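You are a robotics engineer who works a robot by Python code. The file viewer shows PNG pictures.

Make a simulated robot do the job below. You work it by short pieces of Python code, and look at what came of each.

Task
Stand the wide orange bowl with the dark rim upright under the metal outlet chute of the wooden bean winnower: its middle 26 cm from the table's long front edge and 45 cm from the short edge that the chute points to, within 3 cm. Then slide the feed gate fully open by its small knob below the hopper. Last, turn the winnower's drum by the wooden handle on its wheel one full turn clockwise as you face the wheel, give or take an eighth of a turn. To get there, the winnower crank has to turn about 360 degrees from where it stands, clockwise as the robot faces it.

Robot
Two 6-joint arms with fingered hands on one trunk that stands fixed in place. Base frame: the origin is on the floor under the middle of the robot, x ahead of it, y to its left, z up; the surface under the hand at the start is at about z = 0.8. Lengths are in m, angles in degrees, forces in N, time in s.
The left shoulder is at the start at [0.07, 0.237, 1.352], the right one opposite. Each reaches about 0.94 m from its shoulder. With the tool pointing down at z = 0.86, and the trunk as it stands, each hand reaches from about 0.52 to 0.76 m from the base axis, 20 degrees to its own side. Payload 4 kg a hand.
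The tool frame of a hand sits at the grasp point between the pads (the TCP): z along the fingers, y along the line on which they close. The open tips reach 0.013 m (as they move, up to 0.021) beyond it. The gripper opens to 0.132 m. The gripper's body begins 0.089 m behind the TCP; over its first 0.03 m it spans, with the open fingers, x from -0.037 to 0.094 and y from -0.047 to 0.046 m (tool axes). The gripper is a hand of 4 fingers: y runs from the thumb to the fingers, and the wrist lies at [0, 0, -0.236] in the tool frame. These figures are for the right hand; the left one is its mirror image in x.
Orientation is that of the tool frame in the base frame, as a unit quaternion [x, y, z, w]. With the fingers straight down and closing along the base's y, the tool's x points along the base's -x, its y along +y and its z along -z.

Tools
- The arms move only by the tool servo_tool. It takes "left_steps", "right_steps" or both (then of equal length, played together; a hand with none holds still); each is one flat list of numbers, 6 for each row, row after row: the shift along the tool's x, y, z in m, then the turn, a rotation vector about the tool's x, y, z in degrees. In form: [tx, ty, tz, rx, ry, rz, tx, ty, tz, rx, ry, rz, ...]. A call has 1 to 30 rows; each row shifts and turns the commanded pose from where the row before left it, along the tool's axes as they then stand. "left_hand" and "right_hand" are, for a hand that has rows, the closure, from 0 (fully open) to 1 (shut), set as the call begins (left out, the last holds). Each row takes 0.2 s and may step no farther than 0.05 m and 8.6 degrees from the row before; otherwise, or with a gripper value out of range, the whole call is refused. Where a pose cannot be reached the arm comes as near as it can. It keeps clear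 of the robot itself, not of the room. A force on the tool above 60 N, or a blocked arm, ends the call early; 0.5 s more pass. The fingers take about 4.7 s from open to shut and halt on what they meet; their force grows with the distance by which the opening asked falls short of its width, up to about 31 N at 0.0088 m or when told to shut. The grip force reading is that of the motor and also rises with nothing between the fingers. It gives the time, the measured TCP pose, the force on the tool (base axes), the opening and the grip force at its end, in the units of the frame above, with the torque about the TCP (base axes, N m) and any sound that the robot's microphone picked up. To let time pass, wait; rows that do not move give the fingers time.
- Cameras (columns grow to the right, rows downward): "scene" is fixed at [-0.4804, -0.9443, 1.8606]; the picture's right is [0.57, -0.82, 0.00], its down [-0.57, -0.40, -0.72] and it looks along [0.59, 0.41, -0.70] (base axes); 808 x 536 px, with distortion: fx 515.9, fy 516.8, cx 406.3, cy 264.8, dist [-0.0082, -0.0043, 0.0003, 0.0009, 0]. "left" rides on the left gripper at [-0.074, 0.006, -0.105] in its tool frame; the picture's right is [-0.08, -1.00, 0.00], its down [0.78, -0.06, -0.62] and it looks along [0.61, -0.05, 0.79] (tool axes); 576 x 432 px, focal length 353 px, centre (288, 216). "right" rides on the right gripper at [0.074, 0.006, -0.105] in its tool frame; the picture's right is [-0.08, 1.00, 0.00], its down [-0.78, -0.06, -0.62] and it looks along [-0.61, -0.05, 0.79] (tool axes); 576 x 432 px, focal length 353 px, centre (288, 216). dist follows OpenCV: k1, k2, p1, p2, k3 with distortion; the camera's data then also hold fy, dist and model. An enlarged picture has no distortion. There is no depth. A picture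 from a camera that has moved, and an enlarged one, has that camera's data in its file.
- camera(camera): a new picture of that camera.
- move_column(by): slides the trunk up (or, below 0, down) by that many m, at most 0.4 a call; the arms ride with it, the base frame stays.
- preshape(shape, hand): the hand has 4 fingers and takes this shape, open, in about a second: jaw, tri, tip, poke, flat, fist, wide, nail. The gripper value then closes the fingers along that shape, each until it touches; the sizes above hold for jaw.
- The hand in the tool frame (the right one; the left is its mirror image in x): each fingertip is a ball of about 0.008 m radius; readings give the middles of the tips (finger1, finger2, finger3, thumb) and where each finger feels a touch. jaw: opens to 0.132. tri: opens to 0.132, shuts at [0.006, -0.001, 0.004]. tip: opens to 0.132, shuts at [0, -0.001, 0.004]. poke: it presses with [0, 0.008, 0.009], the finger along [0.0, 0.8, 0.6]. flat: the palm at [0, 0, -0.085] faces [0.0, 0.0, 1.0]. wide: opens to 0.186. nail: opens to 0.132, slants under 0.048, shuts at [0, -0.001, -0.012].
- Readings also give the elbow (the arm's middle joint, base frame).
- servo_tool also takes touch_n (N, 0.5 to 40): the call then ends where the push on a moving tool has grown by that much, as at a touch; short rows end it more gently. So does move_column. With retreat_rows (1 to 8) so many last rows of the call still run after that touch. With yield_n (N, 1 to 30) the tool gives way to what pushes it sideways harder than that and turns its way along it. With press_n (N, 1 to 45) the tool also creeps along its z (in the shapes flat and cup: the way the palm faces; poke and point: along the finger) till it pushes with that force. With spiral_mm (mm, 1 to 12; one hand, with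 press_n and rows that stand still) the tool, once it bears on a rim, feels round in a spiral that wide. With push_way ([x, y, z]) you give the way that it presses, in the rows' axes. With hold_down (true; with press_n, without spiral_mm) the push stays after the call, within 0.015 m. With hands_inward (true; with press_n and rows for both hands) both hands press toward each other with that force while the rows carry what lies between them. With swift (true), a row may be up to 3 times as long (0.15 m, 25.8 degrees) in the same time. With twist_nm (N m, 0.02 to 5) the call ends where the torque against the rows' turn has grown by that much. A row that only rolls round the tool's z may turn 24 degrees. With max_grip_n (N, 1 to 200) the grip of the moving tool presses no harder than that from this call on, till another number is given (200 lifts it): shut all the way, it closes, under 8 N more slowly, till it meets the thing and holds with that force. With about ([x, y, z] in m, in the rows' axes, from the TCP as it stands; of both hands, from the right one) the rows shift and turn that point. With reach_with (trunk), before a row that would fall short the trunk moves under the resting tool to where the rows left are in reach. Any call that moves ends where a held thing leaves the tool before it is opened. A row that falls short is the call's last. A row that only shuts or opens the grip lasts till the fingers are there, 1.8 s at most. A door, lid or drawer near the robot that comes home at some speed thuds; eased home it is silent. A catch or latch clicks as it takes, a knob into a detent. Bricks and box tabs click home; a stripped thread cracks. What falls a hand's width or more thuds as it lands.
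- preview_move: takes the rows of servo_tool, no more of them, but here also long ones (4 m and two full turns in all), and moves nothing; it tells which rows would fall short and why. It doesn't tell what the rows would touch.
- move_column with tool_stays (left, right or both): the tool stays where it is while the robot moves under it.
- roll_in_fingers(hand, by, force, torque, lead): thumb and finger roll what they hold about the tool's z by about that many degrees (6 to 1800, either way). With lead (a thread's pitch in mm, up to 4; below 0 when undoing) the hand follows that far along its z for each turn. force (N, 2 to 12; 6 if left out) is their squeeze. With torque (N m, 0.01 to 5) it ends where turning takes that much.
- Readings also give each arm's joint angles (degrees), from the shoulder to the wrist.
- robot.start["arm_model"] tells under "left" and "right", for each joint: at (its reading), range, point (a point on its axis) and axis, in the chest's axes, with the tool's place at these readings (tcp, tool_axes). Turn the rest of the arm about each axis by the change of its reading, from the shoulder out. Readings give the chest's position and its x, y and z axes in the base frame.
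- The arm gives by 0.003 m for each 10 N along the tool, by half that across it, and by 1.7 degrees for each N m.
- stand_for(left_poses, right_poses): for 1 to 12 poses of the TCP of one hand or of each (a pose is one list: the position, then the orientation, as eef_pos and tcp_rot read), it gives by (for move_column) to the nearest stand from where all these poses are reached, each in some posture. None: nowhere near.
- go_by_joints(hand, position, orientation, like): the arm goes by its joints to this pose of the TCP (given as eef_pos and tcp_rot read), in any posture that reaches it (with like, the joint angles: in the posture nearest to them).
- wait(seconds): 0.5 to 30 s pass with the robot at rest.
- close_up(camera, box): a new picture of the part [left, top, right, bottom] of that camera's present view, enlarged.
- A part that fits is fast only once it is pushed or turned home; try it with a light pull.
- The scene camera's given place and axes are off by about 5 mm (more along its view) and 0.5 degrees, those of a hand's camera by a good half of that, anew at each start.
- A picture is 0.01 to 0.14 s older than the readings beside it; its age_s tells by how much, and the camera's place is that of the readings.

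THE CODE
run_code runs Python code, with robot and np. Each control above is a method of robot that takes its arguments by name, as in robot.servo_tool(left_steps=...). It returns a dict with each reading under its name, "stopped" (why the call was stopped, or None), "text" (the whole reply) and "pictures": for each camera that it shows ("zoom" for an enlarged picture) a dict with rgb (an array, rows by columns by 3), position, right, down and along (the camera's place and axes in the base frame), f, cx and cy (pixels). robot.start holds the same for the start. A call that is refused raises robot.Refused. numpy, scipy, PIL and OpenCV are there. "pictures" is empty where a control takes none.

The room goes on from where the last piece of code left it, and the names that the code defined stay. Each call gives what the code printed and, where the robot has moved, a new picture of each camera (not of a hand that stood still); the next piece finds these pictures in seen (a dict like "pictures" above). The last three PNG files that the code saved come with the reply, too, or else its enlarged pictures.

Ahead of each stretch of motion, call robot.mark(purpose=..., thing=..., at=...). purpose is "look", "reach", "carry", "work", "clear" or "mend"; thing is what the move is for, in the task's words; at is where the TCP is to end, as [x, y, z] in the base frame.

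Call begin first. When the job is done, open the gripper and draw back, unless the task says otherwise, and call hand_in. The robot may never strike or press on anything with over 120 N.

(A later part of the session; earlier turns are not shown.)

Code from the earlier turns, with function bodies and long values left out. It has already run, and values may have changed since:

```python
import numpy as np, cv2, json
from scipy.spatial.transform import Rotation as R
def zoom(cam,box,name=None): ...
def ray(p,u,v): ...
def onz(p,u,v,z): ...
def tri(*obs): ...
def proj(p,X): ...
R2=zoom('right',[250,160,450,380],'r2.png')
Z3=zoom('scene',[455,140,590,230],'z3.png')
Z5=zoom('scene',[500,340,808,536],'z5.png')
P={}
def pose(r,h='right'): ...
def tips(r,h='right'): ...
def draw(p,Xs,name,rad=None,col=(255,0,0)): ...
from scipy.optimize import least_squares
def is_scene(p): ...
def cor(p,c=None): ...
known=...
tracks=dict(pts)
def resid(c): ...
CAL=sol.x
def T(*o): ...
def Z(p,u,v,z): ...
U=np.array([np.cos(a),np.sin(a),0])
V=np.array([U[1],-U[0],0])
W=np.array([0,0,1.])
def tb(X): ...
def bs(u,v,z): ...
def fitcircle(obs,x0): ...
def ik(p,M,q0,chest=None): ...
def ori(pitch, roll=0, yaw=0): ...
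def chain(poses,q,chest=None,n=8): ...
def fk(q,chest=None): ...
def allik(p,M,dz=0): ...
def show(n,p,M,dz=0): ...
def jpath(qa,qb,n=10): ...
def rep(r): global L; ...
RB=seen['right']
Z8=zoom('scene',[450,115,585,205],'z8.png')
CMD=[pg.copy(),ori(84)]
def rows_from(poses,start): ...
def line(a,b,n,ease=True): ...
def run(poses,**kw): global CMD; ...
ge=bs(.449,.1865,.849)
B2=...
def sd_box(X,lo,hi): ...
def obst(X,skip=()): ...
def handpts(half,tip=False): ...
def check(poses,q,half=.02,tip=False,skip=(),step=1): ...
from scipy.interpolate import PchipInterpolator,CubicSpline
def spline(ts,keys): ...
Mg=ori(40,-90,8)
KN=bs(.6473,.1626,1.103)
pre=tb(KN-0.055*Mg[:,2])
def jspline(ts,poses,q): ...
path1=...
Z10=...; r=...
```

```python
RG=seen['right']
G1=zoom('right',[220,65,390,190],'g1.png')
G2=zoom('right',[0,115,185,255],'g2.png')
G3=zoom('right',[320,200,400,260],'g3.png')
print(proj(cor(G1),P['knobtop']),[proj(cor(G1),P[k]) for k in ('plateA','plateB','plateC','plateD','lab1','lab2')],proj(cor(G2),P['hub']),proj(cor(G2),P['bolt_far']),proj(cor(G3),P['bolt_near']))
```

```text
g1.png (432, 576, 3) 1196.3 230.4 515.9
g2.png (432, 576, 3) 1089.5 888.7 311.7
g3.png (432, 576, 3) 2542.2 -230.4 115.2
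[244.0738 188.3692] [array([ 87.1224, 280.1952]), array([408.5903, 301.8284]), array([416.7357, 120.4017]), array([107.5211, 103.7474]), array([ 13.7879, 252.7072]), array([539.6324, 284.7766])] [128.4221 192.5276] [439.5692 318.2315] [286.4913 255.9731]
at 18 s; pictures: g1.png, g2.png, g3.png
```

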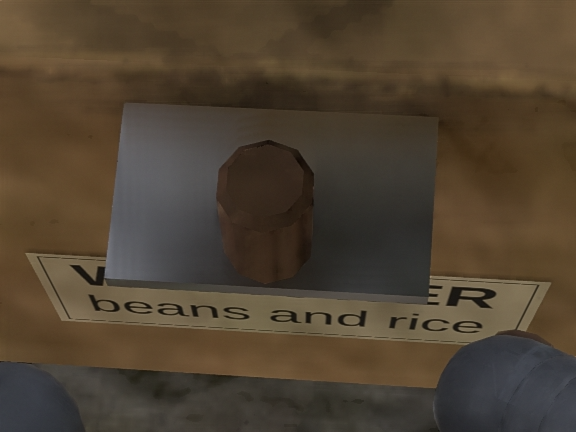

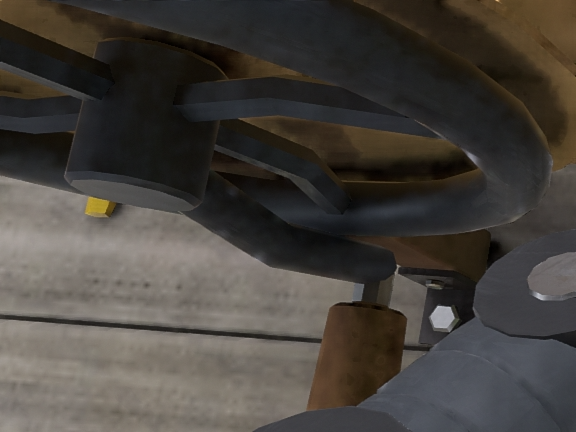

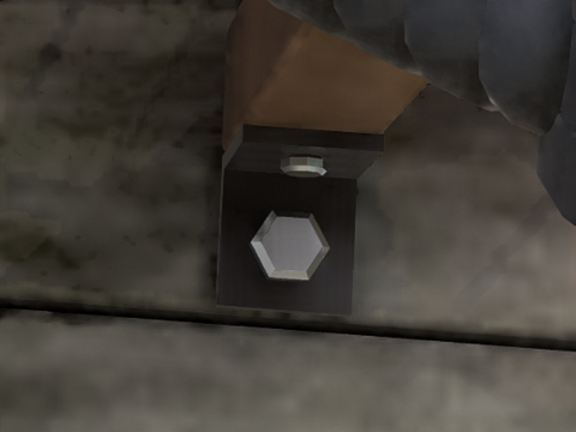

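```python
tracks={k:list(v) for k,v in tracks.items()}
for k,o in {'knobtop':(G1,265,181),'plateA':(G1,105,277),'plateB':(G1,428,296),'plateC':(G1,438,118),'plateD':(G1,126,103),'lab1':(G1,26,253),'lab2':(G1,551,282),'hub':(G2,133,195),'bolt_far':(G2,443,318),'bolt_near':(G3,290,244)}.items(): tracks[k].append(o)
tracks['hub'].append((Z8,311,270));tracks['handle_end'].append((Z8,105,474));tracks['y1'].append((G2,97,214))
known+=[(RG,218,197,tips(L)[3],4),(RG,372,186,tips(L)[1],4)]
sol=least_squares(resid,CAL,x_scale=0.005,loss='soft_l1');CAL=sol.x;print(CAL,sol.cost)
for k,o in tracks.items():
    P[k],e=T(*o);print(k,tb(P[k]),e)
def onv(p,u,v,vv):
    o,d=ray(cor(p),u,v);return o+d*((vv-tb(o)[1])/(d@V))
print('handle base',tb(T((Z3,243,306),(R2,279,114),(G2,367,314))[0]),T((Z3,243,306),(R2,279,114),(G2,367,314))[1])
d=P['bolt_far']-P['bolt_near'];print(np.degrees(np.arctan2(d[1],d[0])))
print('corner',tb(Z(Z5,112,392,0.8)),tb(Z(Z5,765,274,.8)),'edge',tb(Z(RB,499,0,.8)),tb(Z(RG,400,365,.8)))
B2=fitcircle([(Z10,u,v) for u,v in [(311,290),(350,221),(490,200),(570,228),(635,280),(660,345),(640,402),(590,436),(520,446),(440,431),(365,388),(325,342)]]+[(RG,u,v) for u,v in [(500,88),(535,111),(555,155),(543,195),(515,215),(490,220)]],B2)
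```

```text
[-0.0006 -0.0012 -0.006  -0.0046 -0.0062 -0.0013 -0.0034  0.002  -0.0052
 -0.0038 -0.0008 -0.0016] 71.04452667096672
bolt_far [0.8635 0.159  0.8099] [0.0004, 0.0004, 0.0008]
bolt_near [0.5735 0.1598 0.8095] [0.0006, 0.0008, 0.0006]
handle_end [0.8369 0.0551 0.9155] [0.0002, 0.0002, 0.0001]
hub [0.8324 0.1478 1.0297] [0.0006, 0.0007, 0.0013, 0.0005]
knobtop [0.6458 0.163  1.1135] [0.0002, 0.0001, 0.0003]
plateA [0.6709 0.1567 1.092 ] [0.0003, 0.0003, 0.0]
plateB [0.621  0.1566 1.0921] [0.0004, 0.0002, 0.0003]
plateC [0.6213 0.1864 1.0925] [0.0002, 0.0003, 0.0002]
plateD [0.6707 0.1865 1.0924] [0.0001, 0.0001, 0.0002]
lab1 [0.7012 0.1867 1.03  ] [0.0002, 0.0004, 0.0004]
lab2 [0.5913 0.1862 1.032 ] [0.0004, 0.0003, 0.0001]
lab3 [0.5914 0.1868 0.9916] [0.0002, 0.0002]
lab4 [0.7012 0.1868 0.9901] [0.0, 0.0]
chuteFront [0.4814 0.2289 0.927 ] [0.0001, 0.0001]
chuteBack [0.4818 0.297  0.927 ] [0.0007, 0.0007]
y1 [0.9953 0.1695 0.8837] [0.0027, 0.0225, 0.022]
y2 [1.042  0.1983 0.8007] [0.0001, 0.0001]
handle base [0.8369 0.1419 0.9155] [0.0019, 0.0008, 0.0011]
44.95439449572418
corner [0.0011 0.0034 0.8   ] [-0.0006  0.5813  0.8   ] edge [0.4119 0.0046 0.8   ] [0.517  0.0041 0.8   ]
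[0.4485 0.2616 0.8657] [ 0.5375 -0.7895  0.8657  0.0834] 0.0009829900697298083
at 18 s; pictures: none, as the robot has not moved
```

```python
tracks['y1'].pop()
sol=least_squares(resid,CAL,x_scale=0.005,loss='soft_l1');CAL=sol.x;print(CAL,sol.cost)
for k,o in tracks.items():
    P[k],e=T(*o);print(k,tb(P[k]),e)
KN=P['knobtop']-0.010*W
gk=(KN+0.001*V-0.004*Mg[:,2]+0.001*Mg[:,1],Mg);print(tb(gk[0]))
CMD=list(pose(L))
pk=line(CMD,gk,7)
q=check(pk,L['right_joint angles'],half=.016,tip=True,skip=('knob','gate'))
check(line(gk,(gk[0]-0.08*V,Mg),4),q,half=.007,tip=True,skip=('knob','gate'))
for j,(x,rr) in enumerate(handpts(.016,True)): o=obst(gk[0]+Mg@np.array(x));print(j,x,round(o[0]-rr,3),o[1])
```

```text
[ 0.0013 -0.0004 -0.0033 -0.0033 -0.0073 -0.0023 -0.0039  0.0019 -0.0054
 -0.0049  0.0012 -0.0009] 12.755636577754785
bolt_far [0.8625 0.158  0.8125] [0.0003, 0.0007, 0.0005]
bolt_near [0.5737 0.159  0.8115] [0.0004, 0.0002, 0.0004]
handle_end [0.8373 0.0548 0.9164] [0.0002, 0.0003, 0.0002]
hub [0.8315 0.1469 1.0312] [0.0004, 0.0007, 0.0008, 0.0004]
knobtop [0.6458 0.1625 1.1143] [0.0003, 0.0001, 0.0003]
plateA [0.6708 0.1562 1.093 ] [0.0003, 0.0003, 0.0]
plateB [0.6211 0.1561 1.093 ] [0.0004, 0.0002, 0.0003]
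plateC [0.6213 0.1858 1.0934] [0.0002, 0.0002, 0.0002]
plateD [0.6706 0.1857 1.0935] [0.0001, 0.0002, 0.0002]
lab1 [0.7009 0.1858 1.0315] [0.0002, 0.0004, 0.0003]
lab2 [0.5914 0.1855 1.0331] [0.0004, 0.0003, 0.0001]
lab3 [0.5918 0.1862 0.9927] [0.0002, 0.0002]
lab4 [0.7013 0.1861 0.9913] [0.0, 0.0]
chuteFront [0.4822 0.2283 0.928 ] [0.0, 0.0]
chuteBack [0.4826 0.2962 0.928 ] [0.0009, 0.0009]
y1 [1.1225 0.2139 0.793 ] [0.0001, 0.0001]
y2 [1.0429 0.1978 0.8018] [0.0003, 0.0003]
[0.6444 0.1606 1.1069]
0 [0.643 0.124 1.133] [   7.   62.    0.  116. -156.   82.  -33.] 0.0 clr 0.050 body 9 step 0.000 0.0
1 [0.643 0.13  1.129] [   8.   61.    0.  115. -156.   81.  -34.] 0.0 clr 0.043 body 9 step 0.007 0.0
2 [0.644 0.137 1.124] [   8.   59.    0.  113. -157.   81.  -36.] 0.0 clr 0.035 body 9 step 0.008 0.1
3 [0.644 0.144 1.119] [   9.   58.    0.  112. -158.   80.  -37.] 0.0 clr 0.027 body 9 step 0.009 0.1
4 [0.644 0.151 1.114] [   9.   57.    0.  110. -158.   79.  -38.] 0.0 clr 0.019 body 9 step 0.008 0.1
5 [0.644 0.157 1.11 ] [  10.   56.    0.  109. -159.   78.  -39.] 0.0 clr 0.013 body 9 step 0.007 0.0
6 [0.644 0.161 1.107] [  10.   55.    0.  108. -159.   77.  -40.] 0.0 clr 0.009 body 9 step 0.005 0.0
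0 [0.644 0.144 1.107] [   8.   57.    0.  111. -159.   78.  -37.] 0.0 clr 0.019 body 11 step 0.000 0.0
1 [0.644 0.121 1.107] [   4.   60.    0.  116. -159.   80.  -32.] 0.0 clr 0.038 body 11 step 0.024 0.0
2 [0.644 0.097 1.107] [   1.   62.    0.  120. -158.   81.  -28.] 0.0 clr 0.060 body 11 step 0.024 0.0
3 [0.644 0.081 1.107] [  -1.   64.    0.  123. -158.   82.  -25.] 0.0 clr 0.075 body 11 step 0.016 0.0
0 [0, -0.025, 0.004] 0.004 gate
1 [0, -0.0496, -0.04] 0.039 knob
2 [0, -0.035, -0.09] 0.073 knob
3 [0, 0, -0.115] 0.051 hopper
4 [0, 0, -0.17] 0.098 hopper
5 [0, 0, -0.236] 0.136 hopper
6 [0.078, 0.006, -0.105] 0.027 hopper
7 [-0.023, 0.102, -0.01] 0.022 body
8 [-0.023, 0.07, -0.05] 0.058 body
9 [0, 0.024, 0.005] 0.004 gate
10 [0, 0.0496, -0.04] 0.043 body
11 [0.023, 0.102, -0.01] 0.011 body
12 [0.023, 0.07, -0.05] 0.05 hopper
at 18 s; pictures: none, as the robot has not moved
```

```python
robot.mark(purpose='reach',thing='small knob of the feed gate',at=gk[0].tolist())
r=run(pk,right_hand=0.78,touch_n=5);print(r.get('right_touch'))
if not r['stopped']:
    r=run([gk],right_hand=1.0,max_grip_n=20);print(r['right_fingertips'],r.get('right_touch'),r.get('right_mean force'))
    print([tb(x) for x in tips(r)])
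G4=zoom('right',[210,120,390,255],'g4.png')
Z11=zoom('scene',[480,120,615,210],'z11.png')
```

```text
t 20.7 stop None tcp [0.6436 0.1612 1.1089] q [  11.   56.    0.  108. -159.   77.  -40.] open 0.0293 grip 0.1
   F(uvz) [ 0.2 -0.6 -1.2] M [ 0.01 -0.02  0.02] chest [0.0023, 0.0004, 1.3512]
   err [-0.0008  0.0006  0.002 ] [ 0.2  0.  -0. ]
None
t 22.6 stop None tcp [0.6443 0.1621 1.1082] q [  11.   55.    0.  107. -159.   77.  -40.] open 0.0101 grip 19.8
   F(uvz) [0.5 0.4 0.1] M [-0.   -0.01  0.03] chest [0.0024, 0.0003, 1.3512]
   err [-0.0002  0.0015  0.0013] [ 0.2  0.  -0. ]
[[0.0226, 0.0886, -0.0014], [0.0, 0.0086, 0.0045], [-0.0228, 0.0913, -0.0034], [0.0008, -0.0163, 0.0028]] [None, [-0.0003, 0.0051, 0.0041], None, [0.0011, -0.0096, 0.0035]] [0.2, 0.2, -0.04]
[array([0.5584, 0.188 , 1.1262]), array([0.6363, 0.1667, 1.1053]), array([0.5515, 0.158 , 1.0927]), array([0.6608, 0.1624, 1.1071])]
g4.png (432, 576, 3) 1129.9 249.6 307.2
z11.png (539, 808, 3) 3082.3 -440.3 865.4
at 23 s; pictures: scene, right, g4.png, z11.png
```

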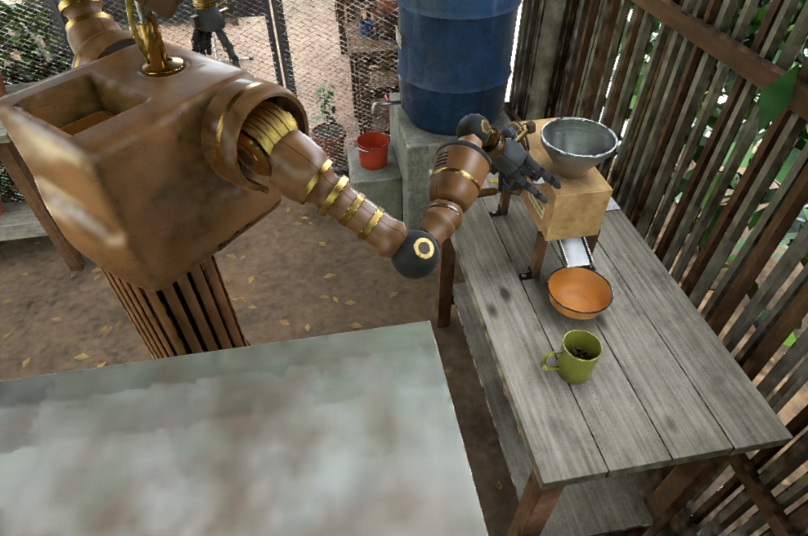

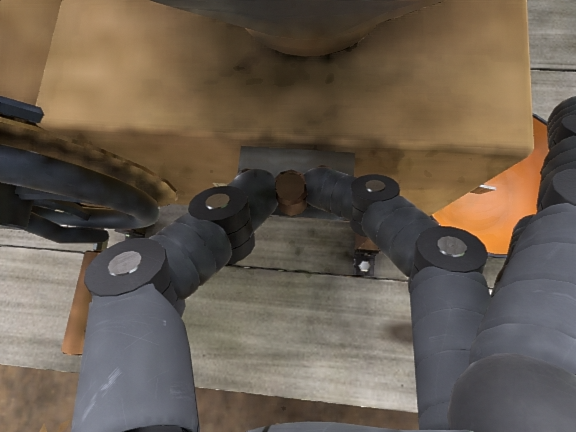

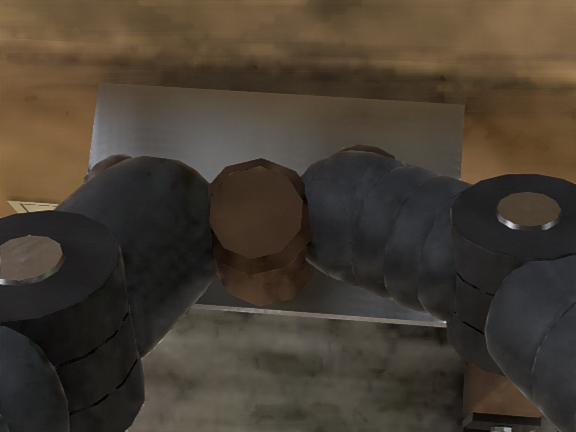

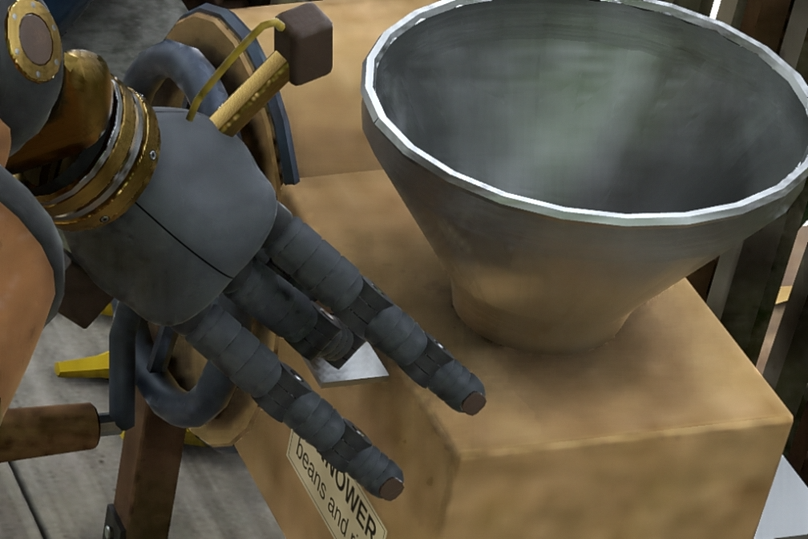

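```python
RG2=seen['right']
CMD=list(pose(L));g0=CMD[0].copy()
robot.mark(purpose='work',thing='feed gate, by its small knob',at=(g0-0.05*V).tolist())
r=run(line(CMD,(g0-0.08*V,CMD[1]),24,ease=False),touch_n=8);print(r['text'])
print('travel',tb(pose(r)[0])-tb(g0))
G5=zoom('right',[170,40,430,235],'g5.png')
Z11=zoom('scene',[480,120,615,210],'z11.png')
```

```text
t 24.4 stop stopped in row 6 (right hand): the force on the tool changed by as much as was asked; the commanded pose now lies on the row's line, as far along as the tool got tcp [0.6446 0.1496 1.1094] q [   9.   57.    0.  110. -158.   78.  -38.] open 0.0103 grip 20.2
   F(uvz) [0.4 2.5 0.4] M [-0.03 -0.03  0.07] chest [0.0023, -0.0001, 1.3512]
   err [0.0003 0.0675 0.0012] [-0.1  0.  -0. ]
t: 24.4
left_eef_pos: [0.4351, 0.3703, 1.2366]
left_tcp_rot: [-0.001, 1.0, 0.001, -0.001]
left_ft_force: [0.2, 0.4, 0.3]
left_moment: [0.04, 0.0, 0.02]
left_opening: 0.1316
left_grip_force: 0.0
left_shape: jaw
left_fingertips: [[-0.0228, 0.0738, 0.0044], [0.0005, 0.0737, 0.0049], [0.0223, 0.0734, 0.0053], [0.0001, -0.0758, 0.0043]]
left_joint angles: [-8.2, 142.3, 0.0, 119.5, -44.7, 59.3, -69.6]
left_elbow: [0.1395, 0.4553, 1.6246]
right_eef_pos: [0.5977, -0.5719, 1.1094]
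right_tcp_rot: [0.859, -0.288, 0.401, 0.134]
right_ft_force: [2.0, -1.5, 0.4]
right_moment: [-0.04, 0.0, 0.07]
right_opening: 0.0103
right_grip_force: 20.2
right_shape: tip
right_fingertips: [[0.0228, 0.0785, 0.0043], [0.0, 0.0086, 0.0045], [-0.023, 0.0795, 0.0026], [-0.0003, -0.0149, 0.0032]]
right_touch: [-, [-0.0008, 0.0051, 0.0045], -, [0.0016, -0.0087, 0.004]]
right_joint angles: [8.9, 56.9, 0.0, 109.9, -158.5, 78.1, -38.0]
right_elbow: [0.1312, -0.5345, 1.1635]
right joints allow a turn about the tool's z of: [210.0, -130.0]
trunk travel left (down, up): [-0.835, 0.105]
chest position: [0.0023, -0.0001, 1.3512]
chest axes: [[1.0, 0.0014, -0.0006], [-0.0014, 1.0, 0.0005], [0.0006, -0.0005, 1.0]]
stopped in row 6 (right hand): the force on the tool changed by as much as was asked; the commanded pose now lies on the row's line, as far along as the tool got
travel [ 0.0003 -0.0125  0.0012]
g5.png (432, 576, 3) 782.2 261.4 389.9
z11.png (539, 808, 3) 3082.3 -440.3 865.4
at 24 s; pictures: scene, right, g5.png, z11.png
```

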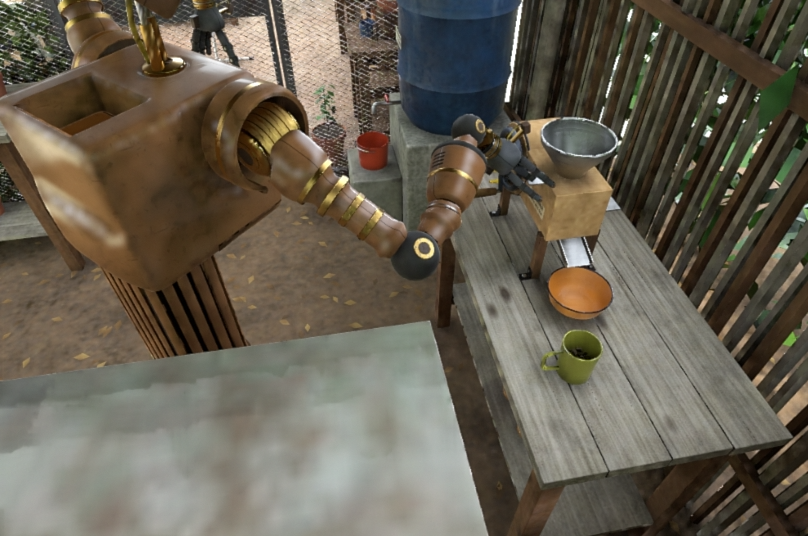

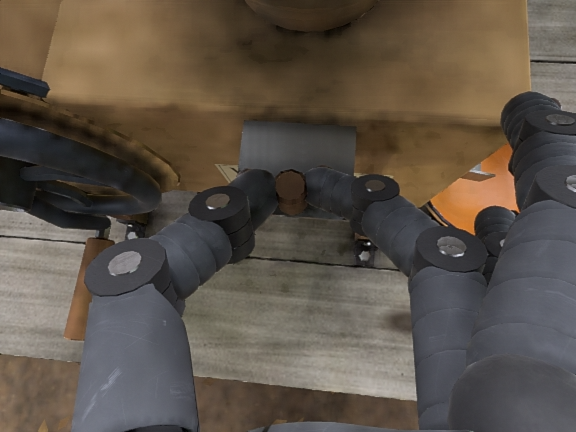

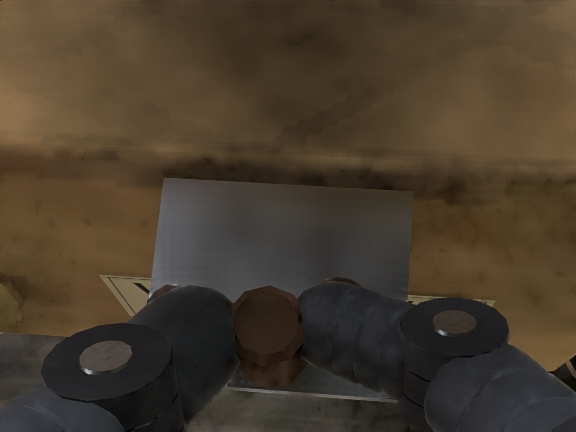

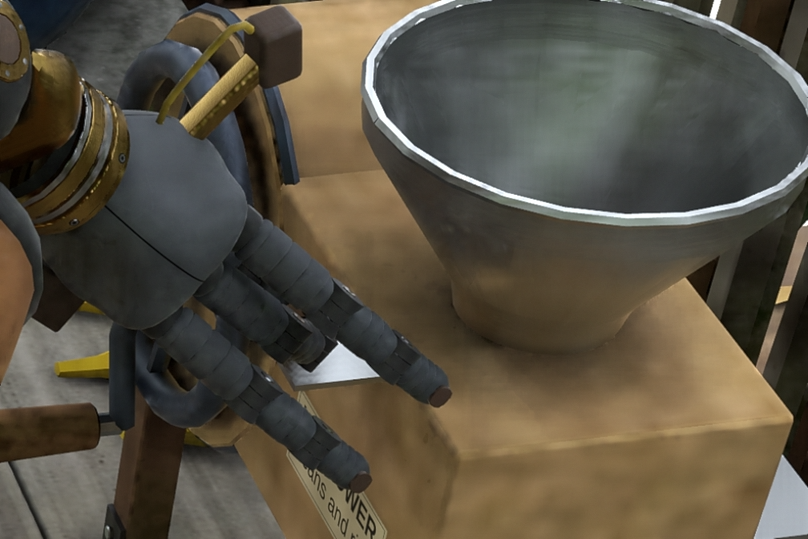

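```python
CMD=list(pose(L))
r=run(line(CMD,(CMD[0]-0.06*V,CMD[1]),24,ease=False),touch_n=12);print(r['right_fingertips'],r.get('right_touch'),[ (k,v) for k,v in r.items() if 'sound' in k])
print('travel',tb(pose(r)[0])-tb(g0))
G5=zoom('right',[170,40,430,235],'g5.png')
```

```text
t 25.9 stop stopped in row 6 (right hand): the held thing left the tool; the commanded pose is now the measured one tcp [0.6447 0.135  1.1084] q [   7.   58.    0.  113. -158.   79.  -35.] open 0.0029 grip 0.1
   F(uvz) [-0.4  0.4  0.8] M [ 0.01 -0.03 -0.04] chest [0.0013, 0.0003, 1.3528]
   err [ 0.0001  0.0454 -0.001 ] [-0.1 -0.   0.2]
[[0.0237, 0.0915, -0.0031], [-0.0001, 0.0044, 0.0038], [-0.0232, 0.0898, -0.003], [0.0, -0.0102, 0.0016]] None []
travel [ 0.0004 -0.0271  0.0002]
g5.png (432, 576, 3) 782.2 261.4 389.9
at 26 s; pictures: scene, right, g5.png
```

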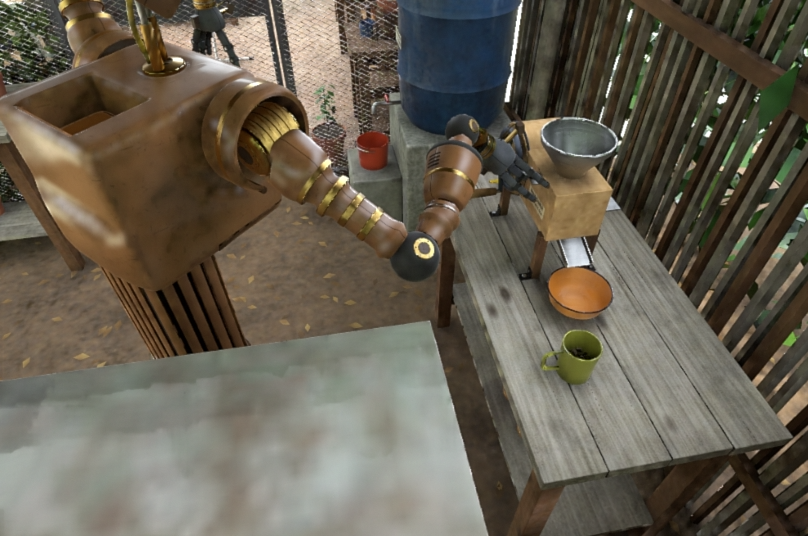

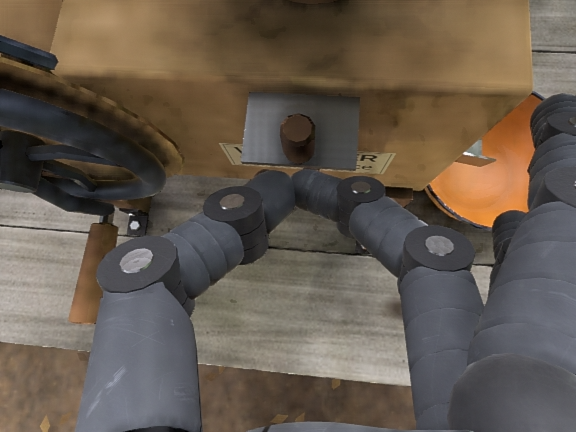

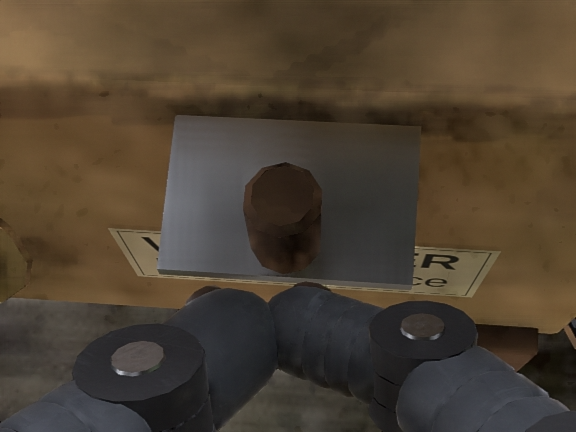

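```python
print(L['text'][-600:])
for u,v in [(159,269),(413,284),(420,126),(176,116)]: print(tb(Z(G5,u,v,1.093)))
print('knob',tb(Z(G5,283,196,1.1143)))
Z12=zoom('scene',[520,105,640,185],'z12.png')
G6=zoom('right',[230,60,380,172],'g6.png')
```

```text
_grip_force: 0.1
right_shape: tip
right_fingertips: [[0.0237, 0.0915, -0.0031], [-0.0001, 0.0044, 0.0038], [-0.0232, 0.0898, -0.003], [0.0, -0.0102, 0.0016]]
right_joint angles: [6.9, 58.1, 0.0, 112.8, -158.4, 79.0, -35.4]
right_elbow: [0.1244, -0.5388, 1.1684]
right joints allow a turn about the tool's z of: [200.0, -130.0]
trunk travel left (down, up): [-0.834, 0.106]
chest position: [0.0013, 0.0003, 1.3528]
chest axes: [[1.0, 0.0005, -0.001], [-0.0005, 1.0, 0.0004], [0.001, -0.0004, 1.0]]
stopped in row 6 (right hand): the held thing left the tool; the commanded pose is now the measured one
[0.6701 0.1522 1.093 ]
[0.6209 0.1527 1.093 ]
[0.6213 0.1857 1.093 ]
[0.6705 0.1851 1.093 ]
knob [0.6456 0.159  1.1143]
z12.png (539, 808, 3) 3460.5 -762.5 1072.8
g6.png (432, 576, 3) 1355.9 222.7 600.0
at 26 s; pictures: z12.png, g6.png
```

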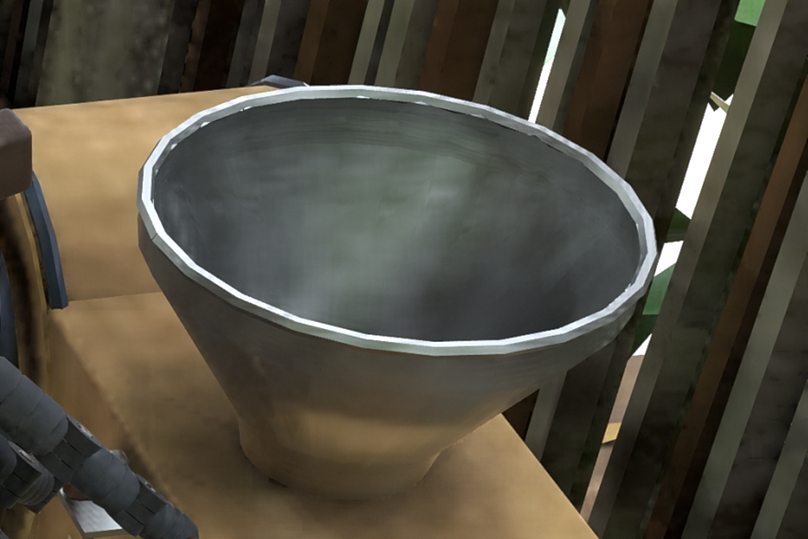

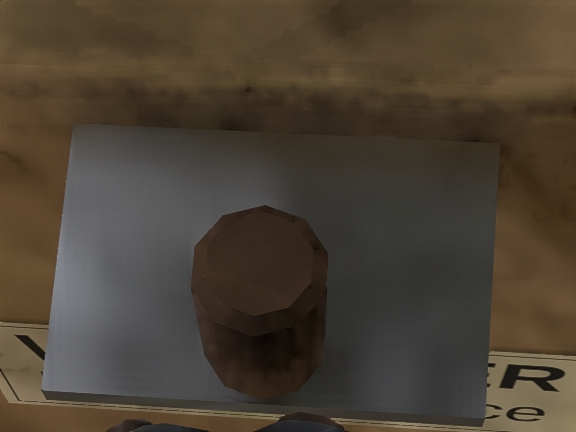

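```python
CMD=list(pose(L))
gk2=(bs(.6447,.1655,1.1055),Mg)
robot.mark(purpose='mend',thing='small knob of the feed gate',at=gk2[0].tolist())
r=run([tuple(CMD)]*3+line(CMD,gk2,7),right_hand=0.79,touch_n=5);print(r.get('right_touch'))
if not r['stopped']:
    CMD=list(pose(L))
    r=run([tuple(CMD)]*8,right_hand=1.0,max_grip_n=30);print(r['right_fingertips'],r.get('right_touch'),r.get('right_mean force'))
    print([tb(x) for x in tips(r)])
G7=zoom('right',[200,100,400,250],'g7.png')
```

```text
t 28.7 stop None tcp [0.6433 0.1656 1.1067] q [  11.   55.    0.  106. -159.   77.  -41.] open 0.0271 grip 0.0
   F(uvz) [0.1 0.6 0.5] M [ 0.04 -0.03  0.  ] chest [0.0006, -0.0008, 1.352]
   err [-0.0014  0.0001  0.0012] [ 0.2 -0.   0.2]
None
t 32.0 stop None tcp [0.6436 0.1673 1.1068] q [  11.   55.    0.  106. -159.   77.  -41.] open 0.0004 grip 30.1
   F(uvz) [2.5 0.8 0.1] M [-0.01 -0.03 -0.03] chest [0.0009, -0.0008, 1.352]
   err [0.0003 0.0017 0.0001] [ 0.   0.  -0.1]
[[0.0226, 0.0952, -0.0059], [-0.0001, -0.0013, 0.0012], [-0.0238, 0.0969, -0.0068], [-0.0006, -0.0116, 0.0017]] None [1.18, -0.02, 0.12]
[array([0.5507, 0.1907, 1.1276]), array([0.645, 0.168, 1.106]), array([0.5448, 0.1607, 1.0926]), array([0.6552, 0.1666, 1.1053])]
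g7.png (432, 576, 3) 1016.9 253.4 334.1
at 32 s; pictures: scene, right, g7.png
```

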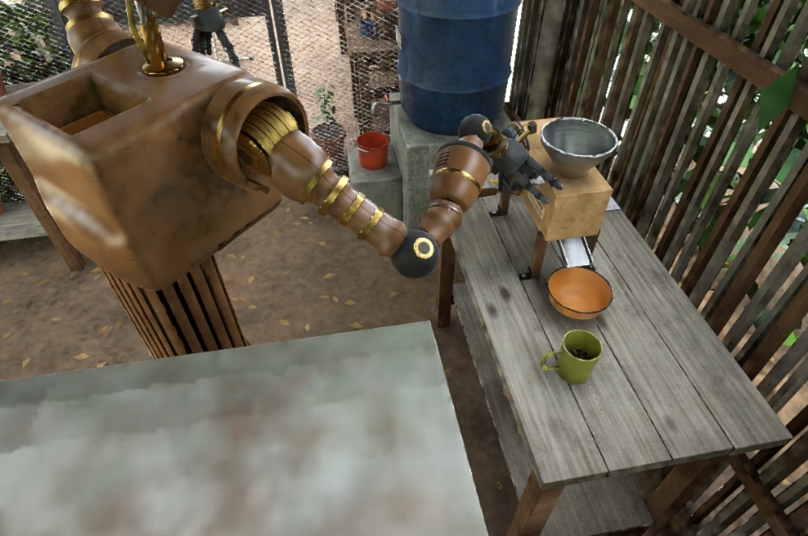

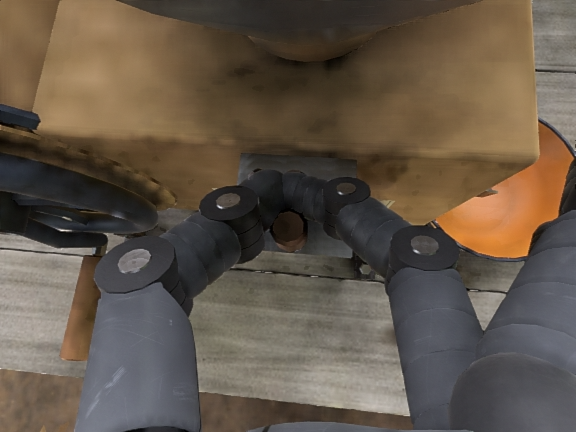

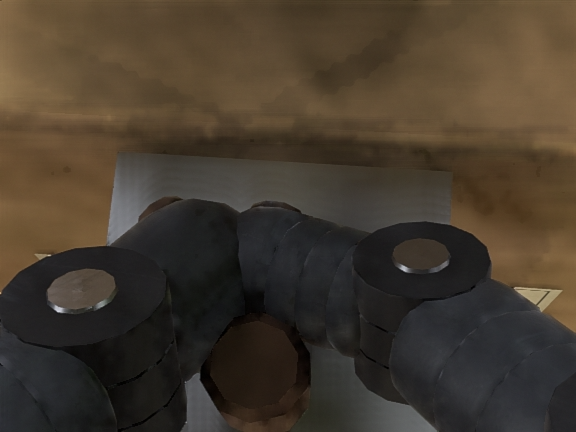

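```python
print('knob',tb(Z(G7,256,365,1.1143)),'front edge',tb(Z(seen['right'],320,255,1.093)),'face',tb(Z(G7,452,171,1.093)))
CMD=list(pose(L));g1=CMD[0].copy()
robot.mark(purpose='work',thing='feed gate, by its small knob',at=(g1-0.03*V).tolist())
r=run(line(CMD,(CMD[0]-0.054*V,CMD[1]),30,ease=False),touch_n=15);print(r['right_fingertips'],r.get('right_touch'),r['text'][-300:])
print('travel',tb(pose(r)[0])-tb(g1))
G8=zoom('right',[170,70,430,265],'g8.png')
```

```text
knob [0.6457 0.1493 1.1143] front edge [0.6338 0.1424 1.093 ] face [0.6213 0.1837 1.093 ]
t 33.7 stop stopped in row 6 (right hand): the force on the tool changed by as much as was asked; the commanded pose now lies on the row's line, as far along as the tool got tcp [0.647  0.1667 1.1064] q [  11.   54.    0.  107. -160.   77.  -41.] open 0.0 grip 30.5
   F(uvz) [5.4 7.1 0. ] M [-0.01 -0.01 -0.1 ] chest [0.0032, -0.0011, 1.3515]
   err [ 0.0035  0.0534 -0.0004] [-0.1  0.2 -0.2]
[[0.0226, 0.0771, 0.004], [-0.0001, -0.0011, 0.0033], [-0.0235, 0.0777, 0.0037], [-0.0004, -0.0089, 0.001]] None 835, 0.105]
chest position: [0.0032, -0.0011, 1.3515]
chest axes: [[1.0, -0.0002, -0.0022], [0.0002, 1.0, 0.0003], [0.0022, -0.0003, 1.0]]
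stopped in row 6 (right hand): the force on the tool changed by as much as was asked; the commanded pose now lies on the row's line, as far along as the tool got
travel [ 0.0035 -0.0006 -0.0004]
g8.png (432, 576, 3) 782.2 261.4 323.4
at 34 s; pictures: scene, g8.png
```

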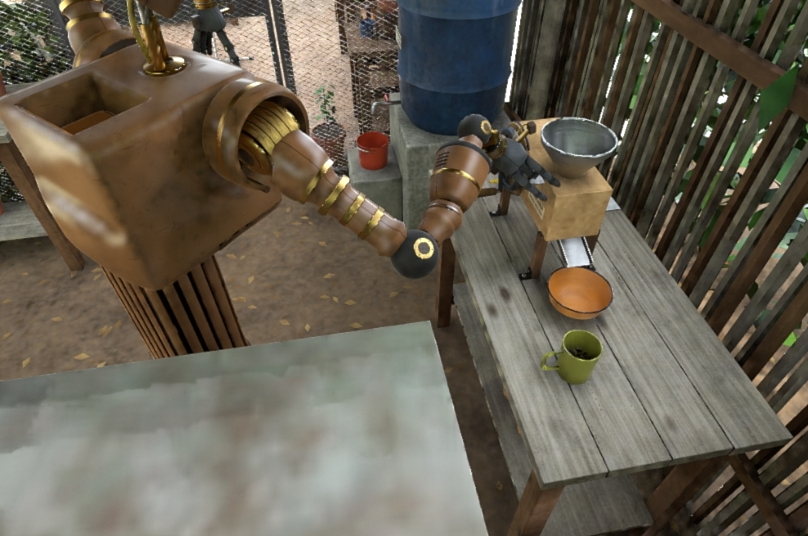

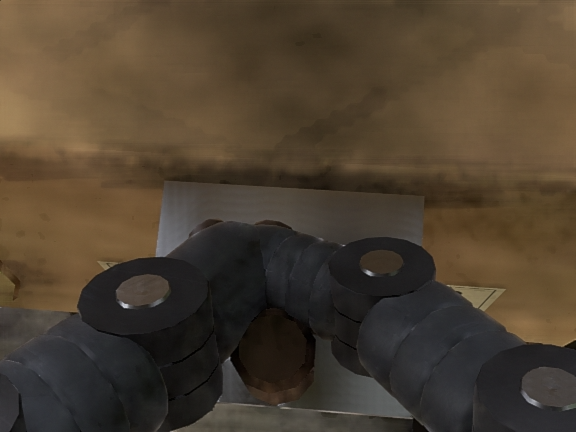

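```python
def out(p,back,front):
    b=np.array([tb(Z(p,u,v,1.093)) for u,v in back]);f=np.array([tb(Z(p,u,v,1.093)) for u,v in front])
    w=abs(b[0,0]-b[1,0]);d=b[:,1].mean()-f[:,1].mean();print('width',round(w,4),'out',round(d,4),'scaled',round(d*0.0495/w,4))
out(G1,[(126,103),(438,118)],[(105,277),(428,296)])
Gf=dict(G5);Gf['position']=np.array(G5['position'])+bs(.6446,.1496,1.1094)-bs(.6447,.135,1.1084)
out(Gf,[(164,178),(412,192)],[(230,387),(395,398)])
out(G8,[(165,181),(424,196)],[(225,400),(405,414)])
G9=zoom('right',[215,140,385,268],'g9.png')
Z13=zoom('scene',[540,165,660,245],'z13.png')
```

```text
width 0.0495 out 0.0296 scaled 0.0296
width 0.0496 out 0.0417 scaled 0.0416
width 0.0497 out 0.0414 scaled 0.0412
g9.png (432, 576, 3) 1191.7 247.5 256.5
z13.png (539, 808, 3) 3465.3 -898.3 671.1
at 34 s; pictures: g9.png, z13.png
```

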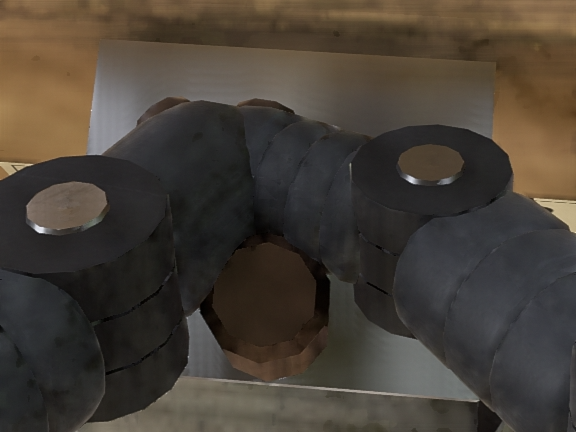

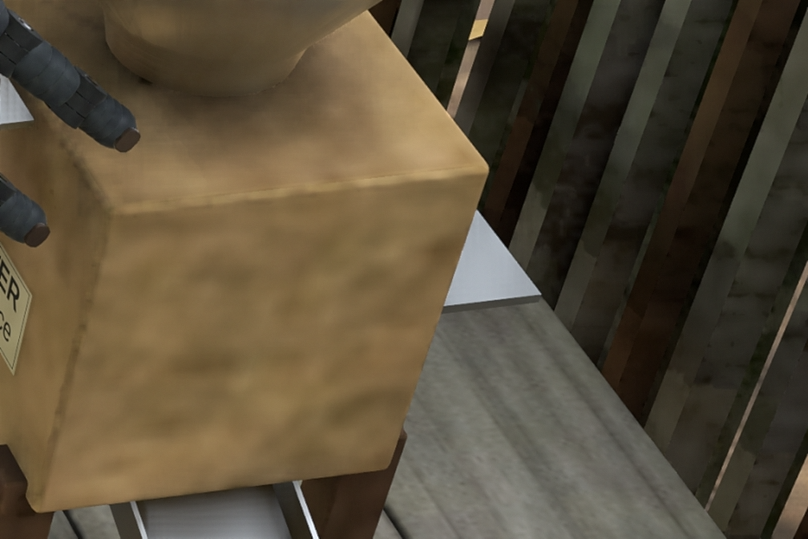

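```python
for vv in (0.16,0.165): print('wheel',[np.round(np.hypot(*(tb(onv(p,u,v,vv))[[0,2]]-[.832,1.03])),3) for p,u,v in [(Z8,350,69),(Z3,335,306),(G2,550,180)]])
print('disc',[np.round(np.hypot(*(tb(onv(p,u,v,.18))[[0,2]]-[.832,1.03])),3) for p,u,v in [(Z8,380,40),(Z3,365,327),(RG,192,157)]])
GV=0.144
print([(j,round(obst(pose(L)[0]+pose(L)[1]@np.array(x))[0]-rr,3),obst(pose(L)[0]+pose(L)[1]@np.array(x))[1]) for j,(x,rr) in enumerate(handpts(.066))])
CMD=list(pose(L))
for yawc in (0,8):
    Mc=ori(0,0,yawc)
    ret=(bs(.645,.105,1.135),Mg)
    qr,e=ik(*ret,L['right_joint angles']);print(qr.round(),e)
    pc=bs(.837,.095,.916)-0.08*Mc[:,2]
    qc,e=ik(pc,Mc,[15,-1,0,64,-102,-47,-74]);print(qc.round(),e)
    for s in np.linspace(0,1,11):
        q=qr*(1-s)+qc*s;p,M,js=fk(q)
        c=min((obst(p+M@np.array(x))[0]-rr,obst(p+M@np.array(x))[1],j) for j,(x,rr) in enumerate(handpts(.04)))
        print(round(s,1),tb(p).round(3),'z',np.round([M[:,2]@U,M[:,2]@V,M[2,2]],2),'clr %.3f %s %d'%c,'elbow',js[3].round(2))
    check([(bs(.832+.114*np.sin(t),.095,1.03-.114*np.cos(t)),Mc) for t in np.radians(np.arange(0,361,30))],qc,half=.013,skip=('handle',))
```

```text
wheel [np.float64(0.098), np.float64(0.093), np.float64(0.095)]
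wheel [np.float64(0.095), np.float64(0.092), np.float64(0.091)]
disc [np.float64(0.107), np.float64(0.103), np.float64(0.1)]
[(0, np.float64(0.0), 'wheel'), (1, np.float64(0.019), 'wheel'), (2, np.float64(0.059), 'knob'), (3, np.float64(0.045), 'hopper'), (4, np.float64(0.092), 'hopper'), (5, np.float64(0.13), 'hopper'), (6, np.float64(0.022), 'hopper'), (7, np.float64(0.011), 'body'), (8, np.float64(0.041), 'body'), (9, np.float64(-0.004), 'body'), (10, np.float64(0.033), 'body'), (11, np.float64(0.004), 'body'), (12, np.float64(0.036), 'body')]
[   5.   64.    0.  120. -155.   83.  -29.] 8.735671852691835e-13
[   6.   -8.    0.   74. -106.  -48.  -77.] 3.427716396669358e-08
0.0 [0.645 0.105 1.135] z [ 0.11  0.76 -0.64] clr 0.045 knob 9 elbow [ 0.12 -0.56  1.2 ]
0.1 [0.705 0.1   1.097] z [ 0.34  0.68 -0.65] clr 0.005 knob 11 elbow [ 0.12 -0.54  1.16]
0.2 [0.762 0.091 1.074] z [ 0.55  0.6  -0.58] clr 0.004 wheel 11 elbow [ 0.12 -0.51  1.12]
0.3 [0.811 0.082 1.065] z [ 0.71  0.54 -0.45] clr 0.011 wheel 11 elbow [ 0.13 -0.48  1.09]
0.4 [0.848 0.077 1.064] z [ 0.8   0.53 -0.27] clr 0.016 wheel 11 elbow [ 0.13 -0.44  1.06]
0.5 [0.87  0.077 1.064] z [ 0.81  0.58 -0.08] clr 0.018 wheel 11 elbow [ 0.13 -0.41  1.04]
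0.6 [0.879 0.079 1.059] z [0.75 0.66 0.08] clr 0.018 wheel 11 elbow [ 0.14 -0.36  1.02]
0.7 [0.875 0.08  1.042] z [0.61 0.77 0.17] clr 0.022 wheel 11 elbow [ 0.14 -0.32  1.01]
0.8 [0.864 0.073 1.012] z [0.43 0.88 0.19] clr 0.003 handle 10 elbow [ 0.14 -0.28  1.  ]
0.9 [0.85  0.054 0.968] z [0.22 0.97 0.13] clr -0.009 handle 11 elbow [ 0.14 -0.23  1.  ]
1.0 [0.837 0.015 0.916] z [0. 1. 0.] clr 0.040 handle 9 elbow [ 0.14 -0.19  1.  ]
0 [0.832 0.095 0.916] [  15.   -0.    0.   63. -101.  -47.  -74.] 0.0 clr 0.034 wheel 9 step 0.000 0.0
1 [0.889 0.095 0.931] [  23.   -4.    0.   55. -105.  -49.  -74.] 0.0 clr 0.033 wheel 11 step 0.059 0.0
2 [0.931 0.095 0.973] [  27.   -7.    0.   55. -103.  -50.  -80.] 0.0 clr 0.033 wheel 11 step 0.059 0.0
3 [0.946 0.095 1.03 ] [ 28.  -9.   0.  63. -97. -49. -92.] 0.0 clr 0.033 wheel 11 step 0.059 0.0
4 [0.931 0.095 1.087] [  26.   -9.    0.   76.  -88.  -49. -106.] 0.0 clr 0.033 wheel 11 step 0.059 0.0
5 [0.889 0.095 1.129] [  22.   -6.    0.   89.  -77.  -49. -119.] 0.0 clr 0.033 wheel 11 step 0.059 0.0
6 [0.832 0.095 1.144] [  17.   -1.    0.  100.  -67.  -51. -125.] 0.0 clr 0.033 wheel 11 step 0.059 0.0
7 [0.775 0.095 1.129] [  10.    7.    0.  106.  -60.  -53. -124.] 0.0 clr 0.033 wheel 9 step 0.059 0.0
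8 [0.733 0.095 1.087] [   3.   13.    0.  106.  -61.  -52. -114.] 0.0 clr 0.033 wheel 7 step 0.059 0.0
9 [0.718 0.095 1.03 ] [  -0.   13.    0.  100.  -68.  -48. -103.] 0.0 clr 0.033 wheel 9 step 0.059 0.0
10 [0.733 0.095 0.973] [  2.  10.   0.  89. -80. -45. -91.] 0.0 clr 0.033 wheel 7 step 0.059 0.0
11 [0.775 0.095 0.931] [  7.   4.   0.  76. -92. -45. -81.] 0.0 clr 0.033 wheel 7 step 0.059 0.0
12 [0.832 0.095 0.916] [  15.   -0.    0.   63. -101.  -47.  -74.] 0.0 clr 0.034 wheel 9 step 0.059 0.0
[   5.   64.    0.  120. -155.   83.  -29.] 8.735671852691835e-13
[   1.   -4.    0.   81. -104.  -39.  -77.] 4.103885779312591e-14
0.0 [0.645 0.105 1.135] z [ 0.11  0.76 -0.64] clr 0.045 knob 9 elbow [ 0.12 -0.56  1.2 ]
0.1 [0.702 0.096 1.094] z [ 0.33  0.67 -0.66] clr 0.007 knob 11 elbow [ 0.12 -0.54  1.16]
0.2 [0.757 0.082 1.068] z [ 0.54  0.58 -0.61] clr 0.013 wheel 11 elbow [ 0.12 -0.51  1.13]
0.3 [0.805 0.068 1.055] z [ 0.7   0.52 -0.49] clr 0.025 wheel 11 elbow [ 0.12 -0.48  1.09]
0.4 [0.841 0.059 1.051] z [ 0.8   0.5  -0.33] clr 0.034 wheel 11 elbow [ 0.12 -0.45  1.07]
0.5 [0.865 0.055 1.051] z [ 0.84  0.53 -0.16] clr 0.039 wheel 11 elbow [ 0.12 -0.42  1.04]
0.6 [0.875 0.055 1.046] z [ 0.8  0.6 -0. ] clr 0.041 wheel 11 elbow [ 0.12 -0.38  1.02]
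0.7 [0.873 0.057 1.033] z [0.7  0.71 0.11] clr 0.028 handle 8 elbow [ 0.12 -0.34  1.01]
0.8 [0.861 0.055 1.006] z [0.54 0.83 0.15] clr 0.007 handle 12 elbow [ 0.11 -0.3   1.  ]
0.9 [0.844 0.043 0.967] z [0.35 0.93 0.11] clr -0.009 handle 9 elbow [ 0.11 -0.25  0.99]
1.0 [0.826 0.016 0.916] z [0.14 0.99 0.  ] clr 0.039 handle 9 elbow [ 0.11 -0.21  0.99]
0 [0.832 0.095 0.916] [  11.    2.    0.   69. -101.  -38.  -73.] 0.0 clr 0.031 wheel 11 step 0.000 0.0
1 [0.889 0.095 0.931] [  18.   -2.    0.   62. -104.  -39.  -74.] 0.0 clr 0.030 wheel 11 step 0.059 0.0
2 [0.931 0.095 0.973] [  22.   -5.    0.   63. -101.  -40.  -82.] 0.0 clr 0.030 wheel 11 step 0.059 0.0
3 [0.946 0.095 1.03 ] [ 23.  -7.   0.  71. -92. -40. -96.] 0.0 clr 0.030 wheel 11 step 0.059 0.0
4 [0.931 0.095 1.087] [  22.   -6.    0.   82.  -79.  -40. -112.] 0.0 clr 0.030 wheel 11 step 0.059 0.0
5 [0.889 0.095 1.129] [  19.   -3.    0.   94.  -66.  -43. -125.] 0.0 clr 0.030 wheel 11 step 0.059 0.0
6 [0.832 0.095 1.144] [  14.    4.    0.  104.  -55.  -46. -131.] 0.0 clr 0.030 wheel 11 step 0.059 0.0
7 [0.775 0.095 1.129] [   6.   13.    0.  110.  -50.  -48. -126.] 0.0 clr 0.030 wheel 11 step 0.059 0.0
8 [0.733 0.095 1.087] [  -1.   19.    0.  109.  -53.  -46. -114.] 0.0 clr 0.030 wheel 11 step 0.059 0.0
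9 [0.718 0.095 1.03 ] [  -4.   19.    0.  103.  -62.  -42. -102.] 0.0 clr 0.032 wheel 11 step 0.059 0.0
10 [0.733 0.095 0.973] [ -2.  14.   0.  92. -76. -38. -90.] 0.0 clr 0.033 wheel 9 step 0.059 0.0
11 [0.775 0.095 0.931] [  4.   8.   0.  80. -91. -36. -79.] 0.0 clr 0.034 wheel 9 step 0.059 0.0
12 [0.832 0.095 0.916] [  11.    2.    0.   69. -101.  -38.  -73.] 0.0 clr 0.031 wheel 11 step 0.059 0.0
at 34 s; pictures: none, as the robot has not moved
```

```python
CMD=list(pose(L))
ret=(bs(.650,.100,1.13),Mg)
robot.mark(purpose='clear',thing='small knob of the feed gate',at=ret[0].tolist())
r=run([tuple(CMD)],right_hand=0.72);print(r.get('right_touch'))
if r['right_opening']>0.03:
    CMD=list(pose(L))
    r=run(line(CMD,ret,6),right_hand=0.45)
    if not r['stopped']:
        r=robot.preshape(shape='jaw',hand='right');rep(r)
G10=zoom('right',[220,30,400,165],'g10.png')
G11=zoom('right',[0,90,240,270],'g11.png')
```

```text
t 36.3 stop None tcp [0.6451 0.1655 1.1059] q [  11.   54.    0.  107. -160.   77.  -41.] open 0.0387 grip 0.0
   F(uvz) [ 0.1 -0.   0.7] M [-0.03  0.03 -0.01] chest [-0.0004, -0.0006, 1.3511]
   err [-0.0019 -0.0012 -0.0005] [-0.1 -0.1  0.1]
None
t 37.9 stop None tcp [0.6474 0.097  1.1314] q [   4.   62.    0.  121. -157.   84.  -29.] open 0.0714 grip 0.1
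   F(uvz) [0.1 0.6 0.6] M [-0.01 -0.02  0.02] chest [-0.0005, -0.0005, 1.3511]
   err [-0.0026 -0.003   0.0014] [ 0.1  0.3 -0. ]
t 38.8 stop None tcp [0.6474 0.0972 1.1312] q [   5.   62.    0.  121. -156.   84.  -29.] open 0.1316 grip 0.1
   F(uvz) [ 0.5 -0.1  0.5] M [0.06 0.01 0.  ] chest [-0.0005, -0.0006, 1.3511]
g10.png (432, 576, 3) 1129.9 217.6 595.2
g11.png (432, 576, 3) 847.4 691.2 302.4
at 39 s; pictures: scene, right, left, g10.png, g11.png
```

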